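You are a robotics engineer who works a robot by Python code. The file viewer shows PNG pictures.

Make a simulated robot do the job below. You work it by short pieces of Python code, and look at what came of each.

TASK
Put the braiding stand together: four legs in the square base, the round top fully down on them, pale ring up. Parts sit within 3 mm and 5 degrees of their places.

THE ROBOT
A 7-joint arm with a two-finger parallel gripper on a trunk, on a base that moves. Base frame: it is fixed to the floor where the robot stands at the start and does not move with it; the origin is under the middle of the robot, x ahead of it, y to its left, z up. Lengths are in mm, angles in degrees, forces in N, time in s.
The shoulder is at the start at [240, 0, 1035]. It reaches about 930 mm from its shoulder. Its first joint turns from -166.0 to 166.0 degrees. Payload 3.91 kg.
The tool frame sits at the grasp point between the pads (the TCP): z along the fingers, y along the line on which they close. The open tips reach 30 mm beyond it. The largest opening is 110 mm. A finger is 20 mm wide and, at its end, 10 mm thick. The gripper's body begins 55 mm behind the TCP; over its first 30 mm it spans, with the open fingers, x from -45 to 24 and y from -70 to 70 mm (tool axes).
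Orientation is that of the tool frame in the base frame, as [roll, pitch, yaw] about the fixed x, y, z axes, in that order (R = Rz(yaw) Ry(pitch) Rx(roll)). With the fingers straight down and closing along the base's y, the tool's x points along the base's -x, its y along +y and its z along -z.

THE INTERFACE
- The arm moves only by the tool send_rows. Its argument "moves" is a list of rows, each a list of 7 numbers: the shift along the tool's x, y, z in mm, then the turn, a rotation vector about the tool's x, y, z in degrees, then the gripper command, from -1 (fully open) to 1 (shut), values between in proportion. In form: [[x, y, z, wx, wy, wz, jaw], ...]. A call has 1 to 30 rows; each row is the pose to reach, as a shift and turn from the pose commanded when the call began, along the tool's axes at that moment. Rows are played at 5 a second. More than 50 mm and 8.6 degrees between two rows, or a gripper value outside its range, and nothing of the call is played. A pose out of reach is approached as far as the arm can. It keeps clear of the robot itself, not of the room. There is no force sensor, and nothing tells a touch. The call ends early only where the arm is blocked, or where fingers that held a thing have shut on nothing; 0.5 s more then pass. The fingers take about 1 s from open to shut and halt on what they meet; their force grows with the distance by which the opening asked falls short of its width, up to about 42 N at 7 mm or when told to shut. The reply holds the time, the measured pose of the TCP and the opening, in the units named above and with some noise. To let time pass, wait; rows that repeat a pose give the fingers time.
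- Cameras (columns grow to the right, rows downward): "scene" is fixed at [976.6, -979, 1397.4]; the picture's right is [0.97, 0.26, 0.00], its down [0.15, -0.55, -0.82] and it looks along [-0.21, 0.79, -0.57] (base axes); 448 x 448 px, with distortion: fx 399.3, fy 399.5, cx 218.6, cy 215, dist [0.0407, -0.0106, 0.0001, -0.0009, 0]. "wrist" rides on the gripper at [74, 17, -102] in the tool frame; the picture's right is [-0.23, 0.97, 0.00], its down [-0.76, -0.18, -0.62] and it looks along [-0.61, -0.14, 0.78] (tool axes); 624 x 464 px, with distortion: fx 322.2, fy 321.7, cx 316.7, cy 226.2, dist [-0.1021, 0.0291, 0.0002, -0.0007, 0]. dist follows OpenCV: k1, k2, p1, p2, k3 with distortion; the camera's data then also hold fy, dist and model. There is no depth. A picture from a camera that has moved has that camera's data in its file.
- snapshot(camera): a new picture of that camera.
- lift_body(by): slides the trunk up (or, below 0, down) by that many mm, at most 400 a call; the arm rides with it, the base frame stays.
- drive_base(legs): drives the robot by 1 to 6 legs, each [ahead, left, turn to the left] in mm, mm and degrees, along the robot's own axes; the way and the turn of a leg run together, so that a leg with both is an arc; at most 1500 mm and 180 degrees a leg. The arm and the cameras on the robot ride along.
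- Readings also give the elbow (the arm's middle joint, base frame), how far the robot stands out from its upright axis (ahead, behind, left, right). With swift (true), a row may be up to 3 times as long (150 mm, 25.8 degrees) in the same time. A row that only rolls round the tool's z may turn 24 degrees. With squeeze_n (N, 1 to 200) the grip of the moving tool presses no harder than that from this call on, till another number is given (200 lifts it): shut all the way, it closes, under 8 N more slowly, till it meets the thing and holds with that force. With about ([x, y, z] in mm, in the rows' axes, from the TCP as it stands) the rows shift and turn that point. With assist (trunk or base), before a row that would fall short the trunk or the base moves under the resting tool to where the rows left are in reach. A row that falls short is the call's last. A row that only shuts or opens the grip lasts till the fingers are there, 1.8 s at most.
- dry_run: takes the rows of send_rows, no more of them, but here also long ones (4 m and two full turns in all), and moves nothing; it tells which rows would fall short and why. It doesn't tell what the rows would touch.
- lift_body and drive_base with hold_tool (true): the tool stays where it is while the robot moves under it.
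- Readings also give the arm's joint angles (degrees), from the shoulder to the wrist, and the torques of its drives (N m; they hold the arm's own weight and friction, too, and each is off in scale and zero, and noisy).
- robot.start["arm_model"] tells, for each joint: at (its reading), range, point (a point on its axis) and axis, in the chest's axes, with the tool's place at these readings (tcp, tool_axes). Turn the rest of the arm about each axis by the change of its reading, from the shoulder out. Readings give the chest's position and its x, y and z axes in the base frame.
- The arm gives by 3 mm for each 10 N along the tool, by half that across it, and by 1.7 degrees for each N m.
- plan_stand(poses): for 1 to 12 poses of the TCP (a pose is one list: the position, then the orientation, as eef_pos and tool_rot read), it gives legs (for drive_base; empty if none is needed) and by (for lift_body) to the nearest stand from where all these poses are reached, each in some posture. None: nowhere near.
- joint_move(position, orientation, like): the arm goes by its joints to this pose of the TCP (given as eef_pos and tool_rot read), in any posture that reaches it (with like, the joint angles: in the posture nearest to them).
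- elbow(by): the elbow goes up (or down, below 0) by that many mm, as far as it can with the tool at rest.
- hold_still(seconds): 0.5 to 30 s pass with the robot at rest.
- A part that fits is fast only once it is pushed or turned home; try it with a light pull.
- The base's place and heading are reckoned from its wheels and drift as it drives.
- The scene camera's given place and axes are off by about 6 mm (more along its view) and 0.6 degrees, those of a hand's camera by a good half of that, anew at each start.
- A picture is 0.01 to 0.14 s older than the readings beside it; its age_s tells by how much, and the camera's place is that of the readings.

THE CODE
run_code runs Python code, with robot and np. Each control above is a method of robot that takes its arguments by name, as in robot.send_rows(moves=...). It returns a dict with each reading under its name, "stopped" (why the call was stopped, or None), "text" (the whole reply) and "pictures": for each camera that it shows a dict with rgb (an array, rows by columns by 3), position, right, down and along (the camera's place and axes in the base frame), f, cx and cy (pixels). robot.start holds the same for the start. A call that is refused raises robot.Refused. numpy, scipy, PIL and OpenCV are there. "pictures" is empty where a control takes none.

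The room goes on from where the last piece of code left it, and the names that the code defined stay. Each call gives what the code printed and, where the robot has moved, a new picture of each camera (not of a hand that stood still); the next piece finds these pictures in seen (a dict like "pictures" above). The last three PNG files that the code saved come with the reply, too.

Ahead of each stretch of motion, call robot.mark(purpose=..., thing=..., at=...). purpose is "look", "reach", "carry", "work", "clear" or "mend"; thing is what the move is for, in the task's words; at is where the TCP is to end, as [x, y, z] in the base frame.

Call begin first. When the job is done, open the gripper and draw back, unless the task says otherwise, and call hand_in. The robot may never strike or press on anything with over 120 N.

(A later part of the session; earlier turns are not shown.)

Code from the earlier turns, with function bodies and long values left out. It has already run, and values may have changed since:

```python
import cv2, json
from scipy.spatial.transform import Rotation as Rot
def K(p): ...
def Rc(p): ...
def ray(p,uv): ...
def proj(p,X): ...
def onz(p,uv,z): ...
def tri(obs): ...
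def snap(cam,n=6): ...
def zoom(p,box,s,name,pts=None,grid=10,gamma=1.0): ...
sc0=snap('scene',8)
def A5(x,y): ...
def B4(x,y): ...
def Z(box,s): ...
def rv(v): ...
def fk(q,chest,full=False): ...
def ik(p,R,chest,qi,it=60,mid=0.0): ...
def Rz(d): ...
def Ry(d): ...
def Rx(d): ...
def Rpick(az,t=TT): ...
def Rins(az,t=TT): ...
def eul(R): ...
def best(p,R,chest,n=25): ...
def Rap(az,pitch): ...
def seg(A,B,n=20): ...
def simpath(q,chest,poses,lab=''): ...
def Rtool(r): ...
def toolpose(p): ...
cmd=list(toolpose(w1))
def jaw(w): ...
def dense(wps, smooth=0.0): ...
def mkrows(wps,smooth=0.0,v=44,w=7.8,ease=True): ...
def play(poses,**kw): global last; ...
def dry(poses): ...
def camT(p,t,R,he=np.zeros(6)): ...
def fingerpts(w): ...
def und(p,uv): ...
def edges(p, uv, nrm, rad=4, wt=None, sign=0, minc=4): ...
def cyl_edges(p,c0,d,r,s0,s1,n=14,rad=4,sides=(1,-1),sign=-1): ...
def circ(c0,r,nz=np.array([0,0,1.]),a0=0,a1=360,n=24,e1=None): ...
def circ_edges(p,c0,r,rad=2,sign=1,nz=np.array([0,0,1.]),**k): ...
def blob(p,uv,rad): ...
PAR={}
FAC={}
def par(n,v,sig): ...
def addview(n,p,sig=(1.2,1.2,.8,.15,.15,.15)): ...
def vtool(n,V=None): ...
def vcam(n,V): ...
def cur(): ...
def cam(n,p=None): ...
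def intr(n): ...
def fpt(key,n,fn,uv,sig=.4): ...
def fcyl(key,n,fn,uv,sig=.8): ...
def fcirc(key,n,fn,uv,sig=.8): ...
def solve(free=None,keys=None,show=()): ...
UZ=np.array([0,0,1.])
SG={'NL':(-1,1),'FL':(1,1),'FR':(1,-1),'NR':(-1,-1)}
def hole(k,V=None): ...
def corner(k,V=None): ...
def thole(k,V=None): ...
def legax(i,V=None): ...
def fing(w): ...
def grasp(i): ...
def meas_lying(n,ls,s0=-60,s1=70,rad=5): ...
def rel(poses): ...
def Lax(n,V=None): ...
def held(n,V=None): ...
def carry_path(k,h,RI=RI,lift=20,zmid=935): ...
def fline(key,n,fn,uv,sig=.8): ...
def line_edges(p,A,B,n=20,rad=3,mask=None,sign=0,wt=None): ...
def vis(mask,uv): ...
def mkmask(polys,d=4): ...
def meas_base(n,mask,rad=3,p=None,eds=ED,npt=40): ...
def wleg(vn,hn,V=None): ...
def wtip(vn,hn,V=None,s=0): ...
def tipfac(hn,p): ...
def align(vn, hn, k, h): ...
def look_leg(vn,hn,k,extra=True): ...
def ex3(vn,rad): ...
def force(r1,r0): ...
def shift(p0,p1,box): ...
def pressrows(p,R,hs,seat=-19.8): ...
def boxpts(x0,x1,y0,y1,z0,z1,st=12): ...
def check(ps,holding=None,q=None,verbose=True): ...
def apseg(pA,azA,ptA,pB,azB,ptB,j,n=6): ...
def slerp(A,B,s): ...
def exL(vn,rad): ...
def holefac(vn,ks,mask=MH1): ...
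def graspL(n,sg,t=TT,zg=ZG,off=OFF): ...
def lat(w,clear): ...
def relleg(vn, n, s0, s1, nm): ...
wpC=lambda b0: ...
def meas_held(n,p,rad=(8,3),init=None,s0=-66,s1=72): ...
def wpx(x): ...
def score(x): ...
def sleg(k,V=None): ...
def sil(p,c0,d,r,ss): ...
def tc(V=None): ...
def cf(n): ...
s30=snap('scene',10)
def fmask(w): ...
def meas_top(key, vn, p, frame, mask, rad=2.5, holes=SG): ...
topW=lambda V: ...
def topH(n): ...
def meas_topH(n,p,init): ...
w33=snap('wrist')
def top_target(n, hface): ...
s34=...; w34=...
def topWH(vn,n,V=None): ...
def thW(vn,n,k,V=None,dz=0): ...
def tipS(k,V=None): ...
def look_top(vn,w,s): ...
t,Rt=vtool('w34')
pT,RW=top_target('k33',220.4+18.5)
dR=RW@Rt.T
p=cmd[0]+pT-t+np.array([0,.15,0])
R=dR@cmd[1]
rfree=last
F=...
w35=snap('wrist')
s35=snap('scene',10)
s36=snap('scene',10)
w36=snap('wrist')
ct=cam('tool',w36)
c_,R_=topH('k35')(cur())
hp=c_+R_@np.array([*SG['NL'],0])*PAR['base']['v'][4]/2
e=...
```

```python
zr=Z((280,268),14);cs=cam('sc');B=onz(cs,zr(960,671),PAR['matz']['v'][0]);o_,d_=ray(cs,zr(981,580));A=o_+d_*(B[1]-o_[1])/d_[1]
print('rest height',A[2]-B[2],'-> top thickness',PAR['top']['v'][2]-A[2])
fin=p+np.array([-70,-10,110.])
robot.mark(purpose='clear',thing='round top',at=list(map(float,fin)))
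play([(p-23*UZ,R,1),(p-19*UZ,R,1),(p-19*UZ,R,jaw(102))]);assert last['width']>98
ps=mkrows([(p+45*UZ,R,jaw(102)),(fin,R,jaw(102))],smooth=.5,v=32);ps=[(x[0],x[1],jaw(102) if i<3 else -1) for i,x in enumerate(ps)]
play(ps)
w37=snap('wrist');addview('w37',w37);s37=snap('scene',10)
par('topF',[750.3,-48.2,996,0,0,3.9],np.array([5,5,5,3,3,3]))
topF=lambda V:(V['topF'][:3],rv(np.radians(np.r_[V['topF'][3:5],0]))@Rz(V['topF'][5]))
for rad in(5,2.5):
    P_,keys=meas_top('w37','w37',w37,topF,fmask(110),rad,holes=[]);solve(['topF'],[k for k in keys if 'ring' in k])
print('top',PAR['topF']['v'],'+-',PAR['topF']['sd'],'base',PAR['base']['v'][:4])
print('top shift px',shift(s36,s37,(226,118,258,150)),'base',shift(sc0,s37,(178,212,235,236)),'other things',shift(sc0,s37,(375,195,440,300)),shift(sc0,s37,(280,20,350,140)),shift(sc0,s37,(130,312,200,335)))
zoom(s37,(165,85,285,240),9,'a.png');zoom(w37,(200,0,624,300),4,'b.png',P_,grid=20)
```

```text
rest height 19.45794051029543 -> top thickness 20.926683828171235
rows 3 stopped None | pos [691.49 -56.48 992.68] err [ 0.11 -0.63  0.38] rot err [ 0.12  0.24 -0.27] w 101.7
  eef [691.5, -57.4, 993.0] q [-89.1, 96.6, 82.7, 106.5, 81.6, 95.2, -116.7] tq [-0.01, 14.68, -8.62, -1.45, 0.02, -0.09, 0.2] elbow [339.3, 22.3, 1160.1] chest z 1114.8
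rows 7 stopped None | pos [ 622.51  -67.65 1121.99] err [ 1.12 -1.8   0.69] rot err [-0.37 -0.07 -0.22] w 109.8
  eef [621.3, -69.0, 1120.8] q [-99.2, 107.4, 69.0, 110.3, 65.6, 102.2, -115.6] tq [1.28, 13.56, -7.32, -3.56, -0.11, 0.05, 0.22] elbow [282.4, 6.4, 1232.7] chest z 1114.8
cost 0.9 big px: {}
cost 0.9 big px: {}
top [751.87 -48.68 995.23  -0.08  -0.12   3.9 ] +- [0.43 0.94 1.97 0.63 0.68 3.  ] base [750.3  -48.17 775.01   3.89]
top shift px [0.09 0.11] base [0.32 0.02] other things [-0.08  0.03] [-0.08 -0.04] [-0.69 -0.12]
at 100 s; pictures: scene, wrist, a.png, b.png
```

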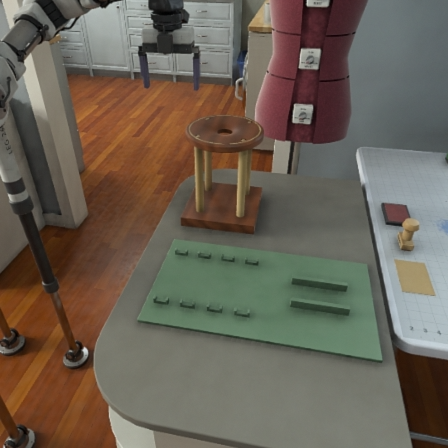

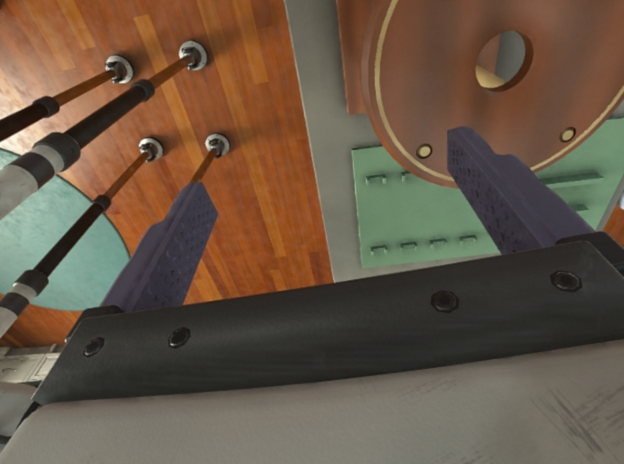

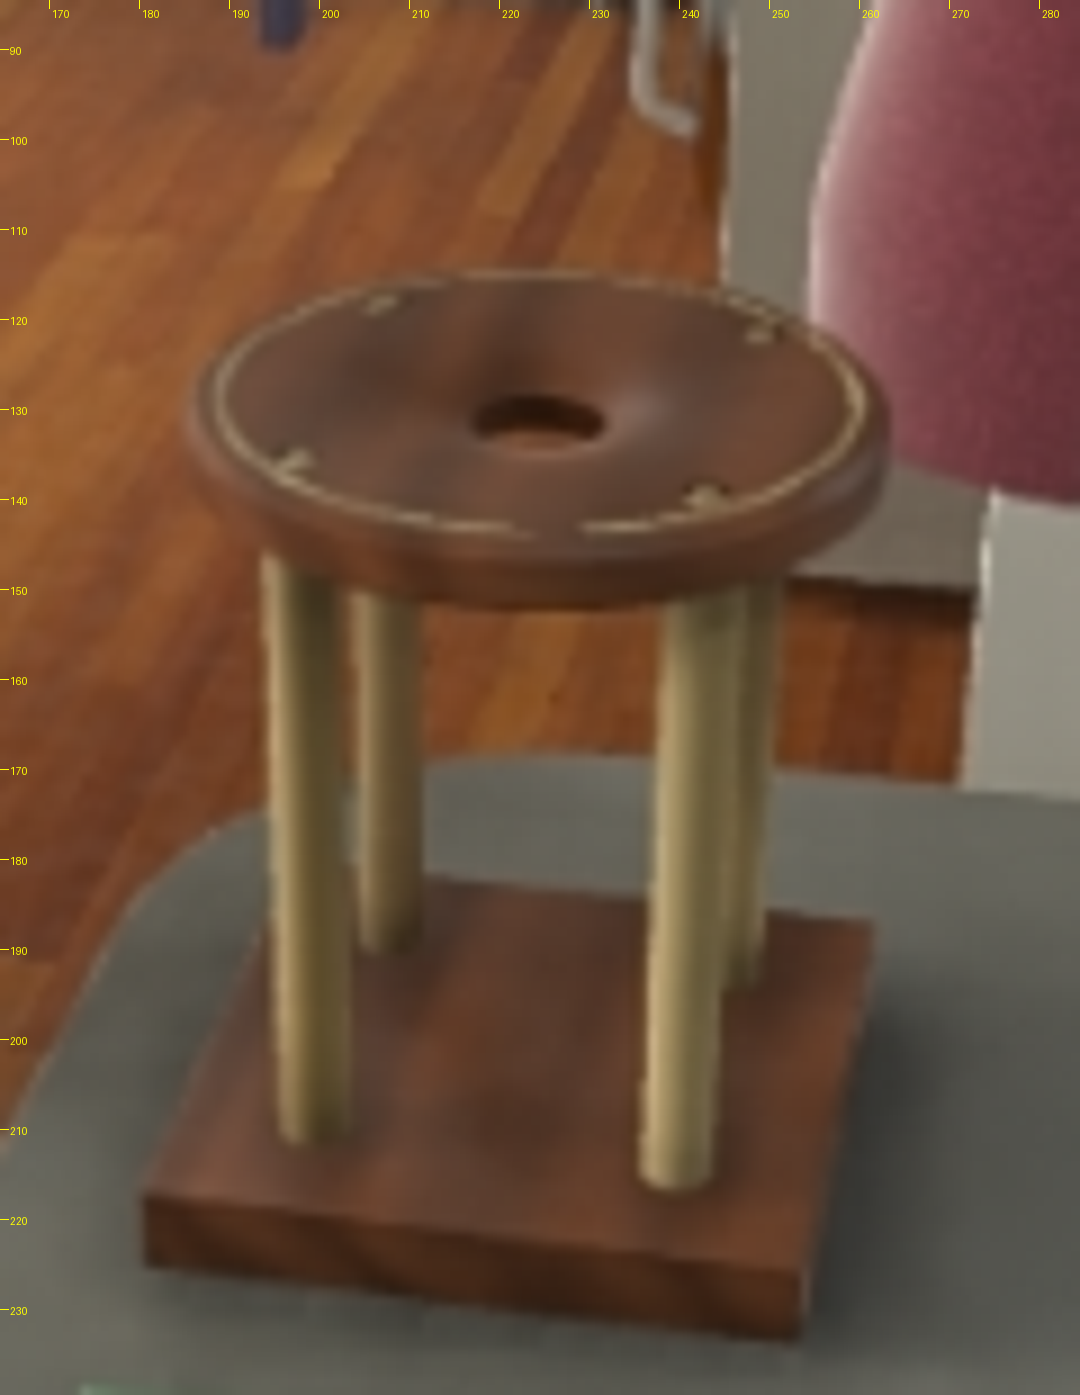

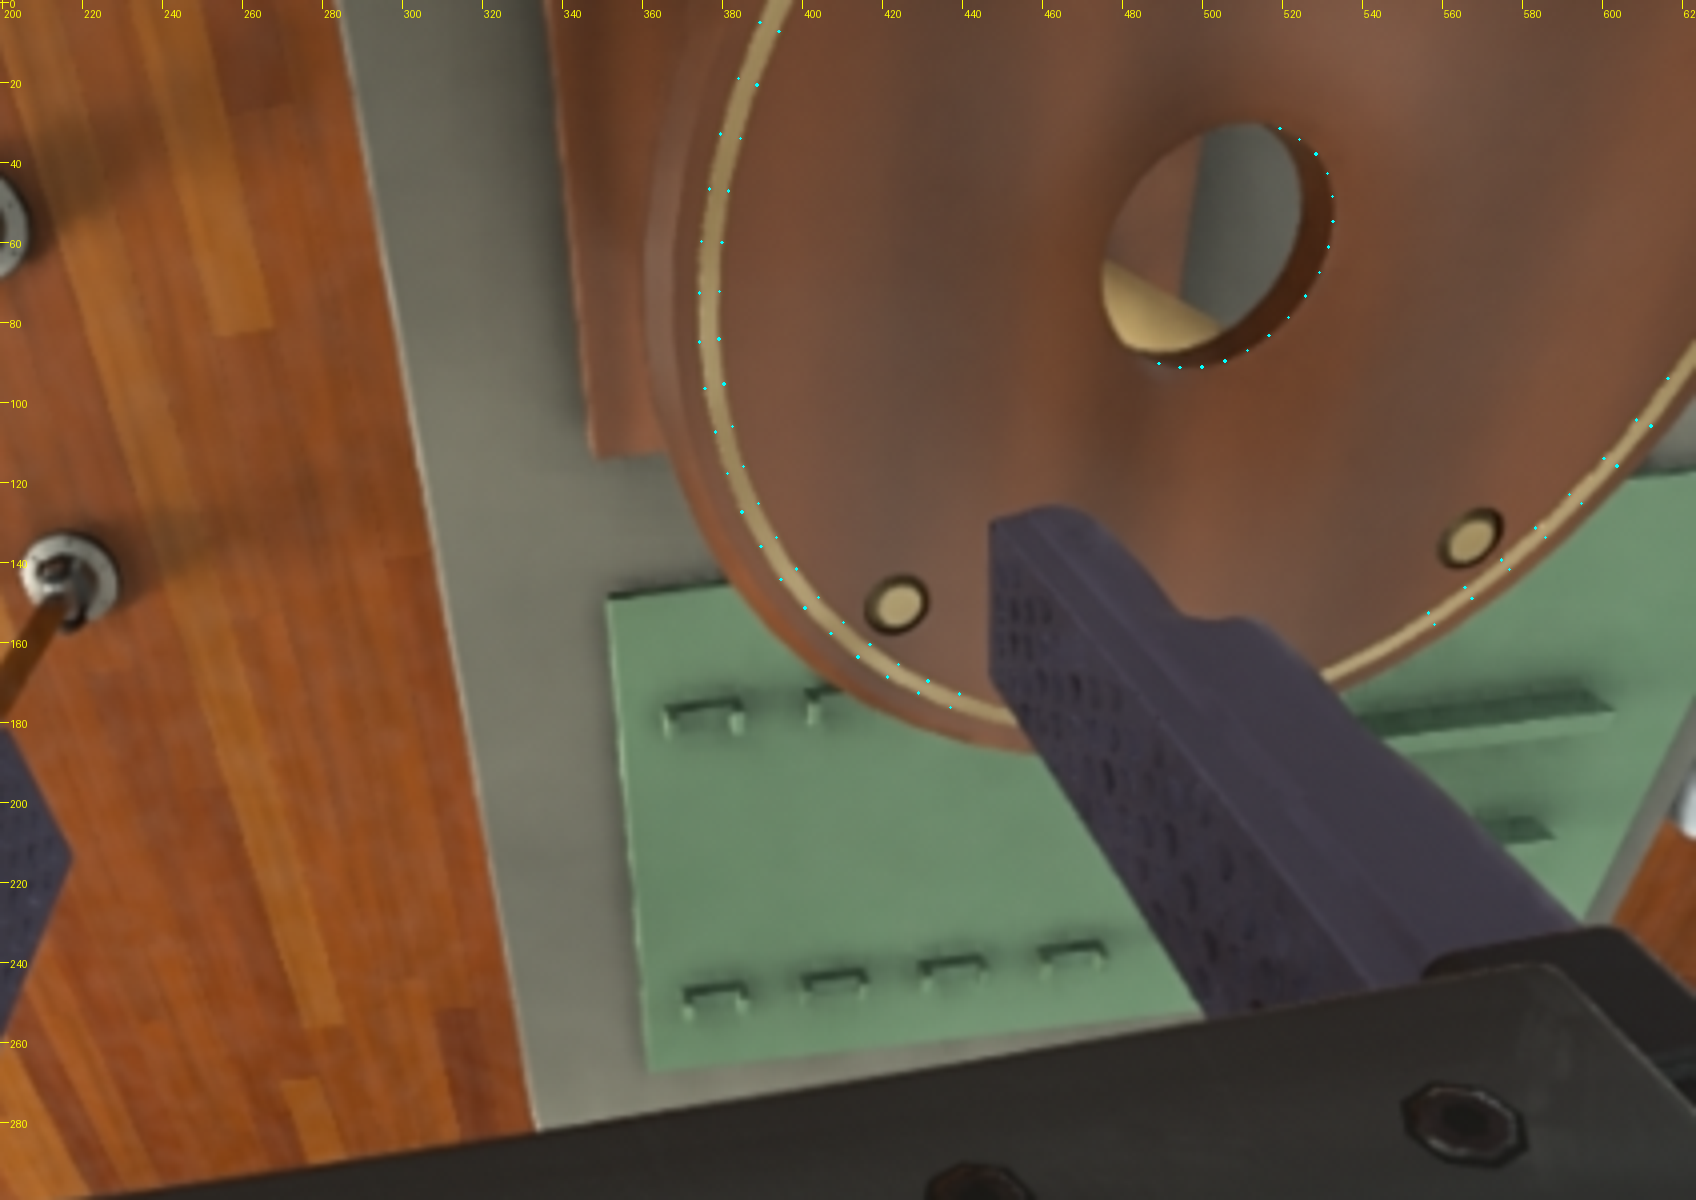

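Request:
hand_in()

```text
Handed in.
```

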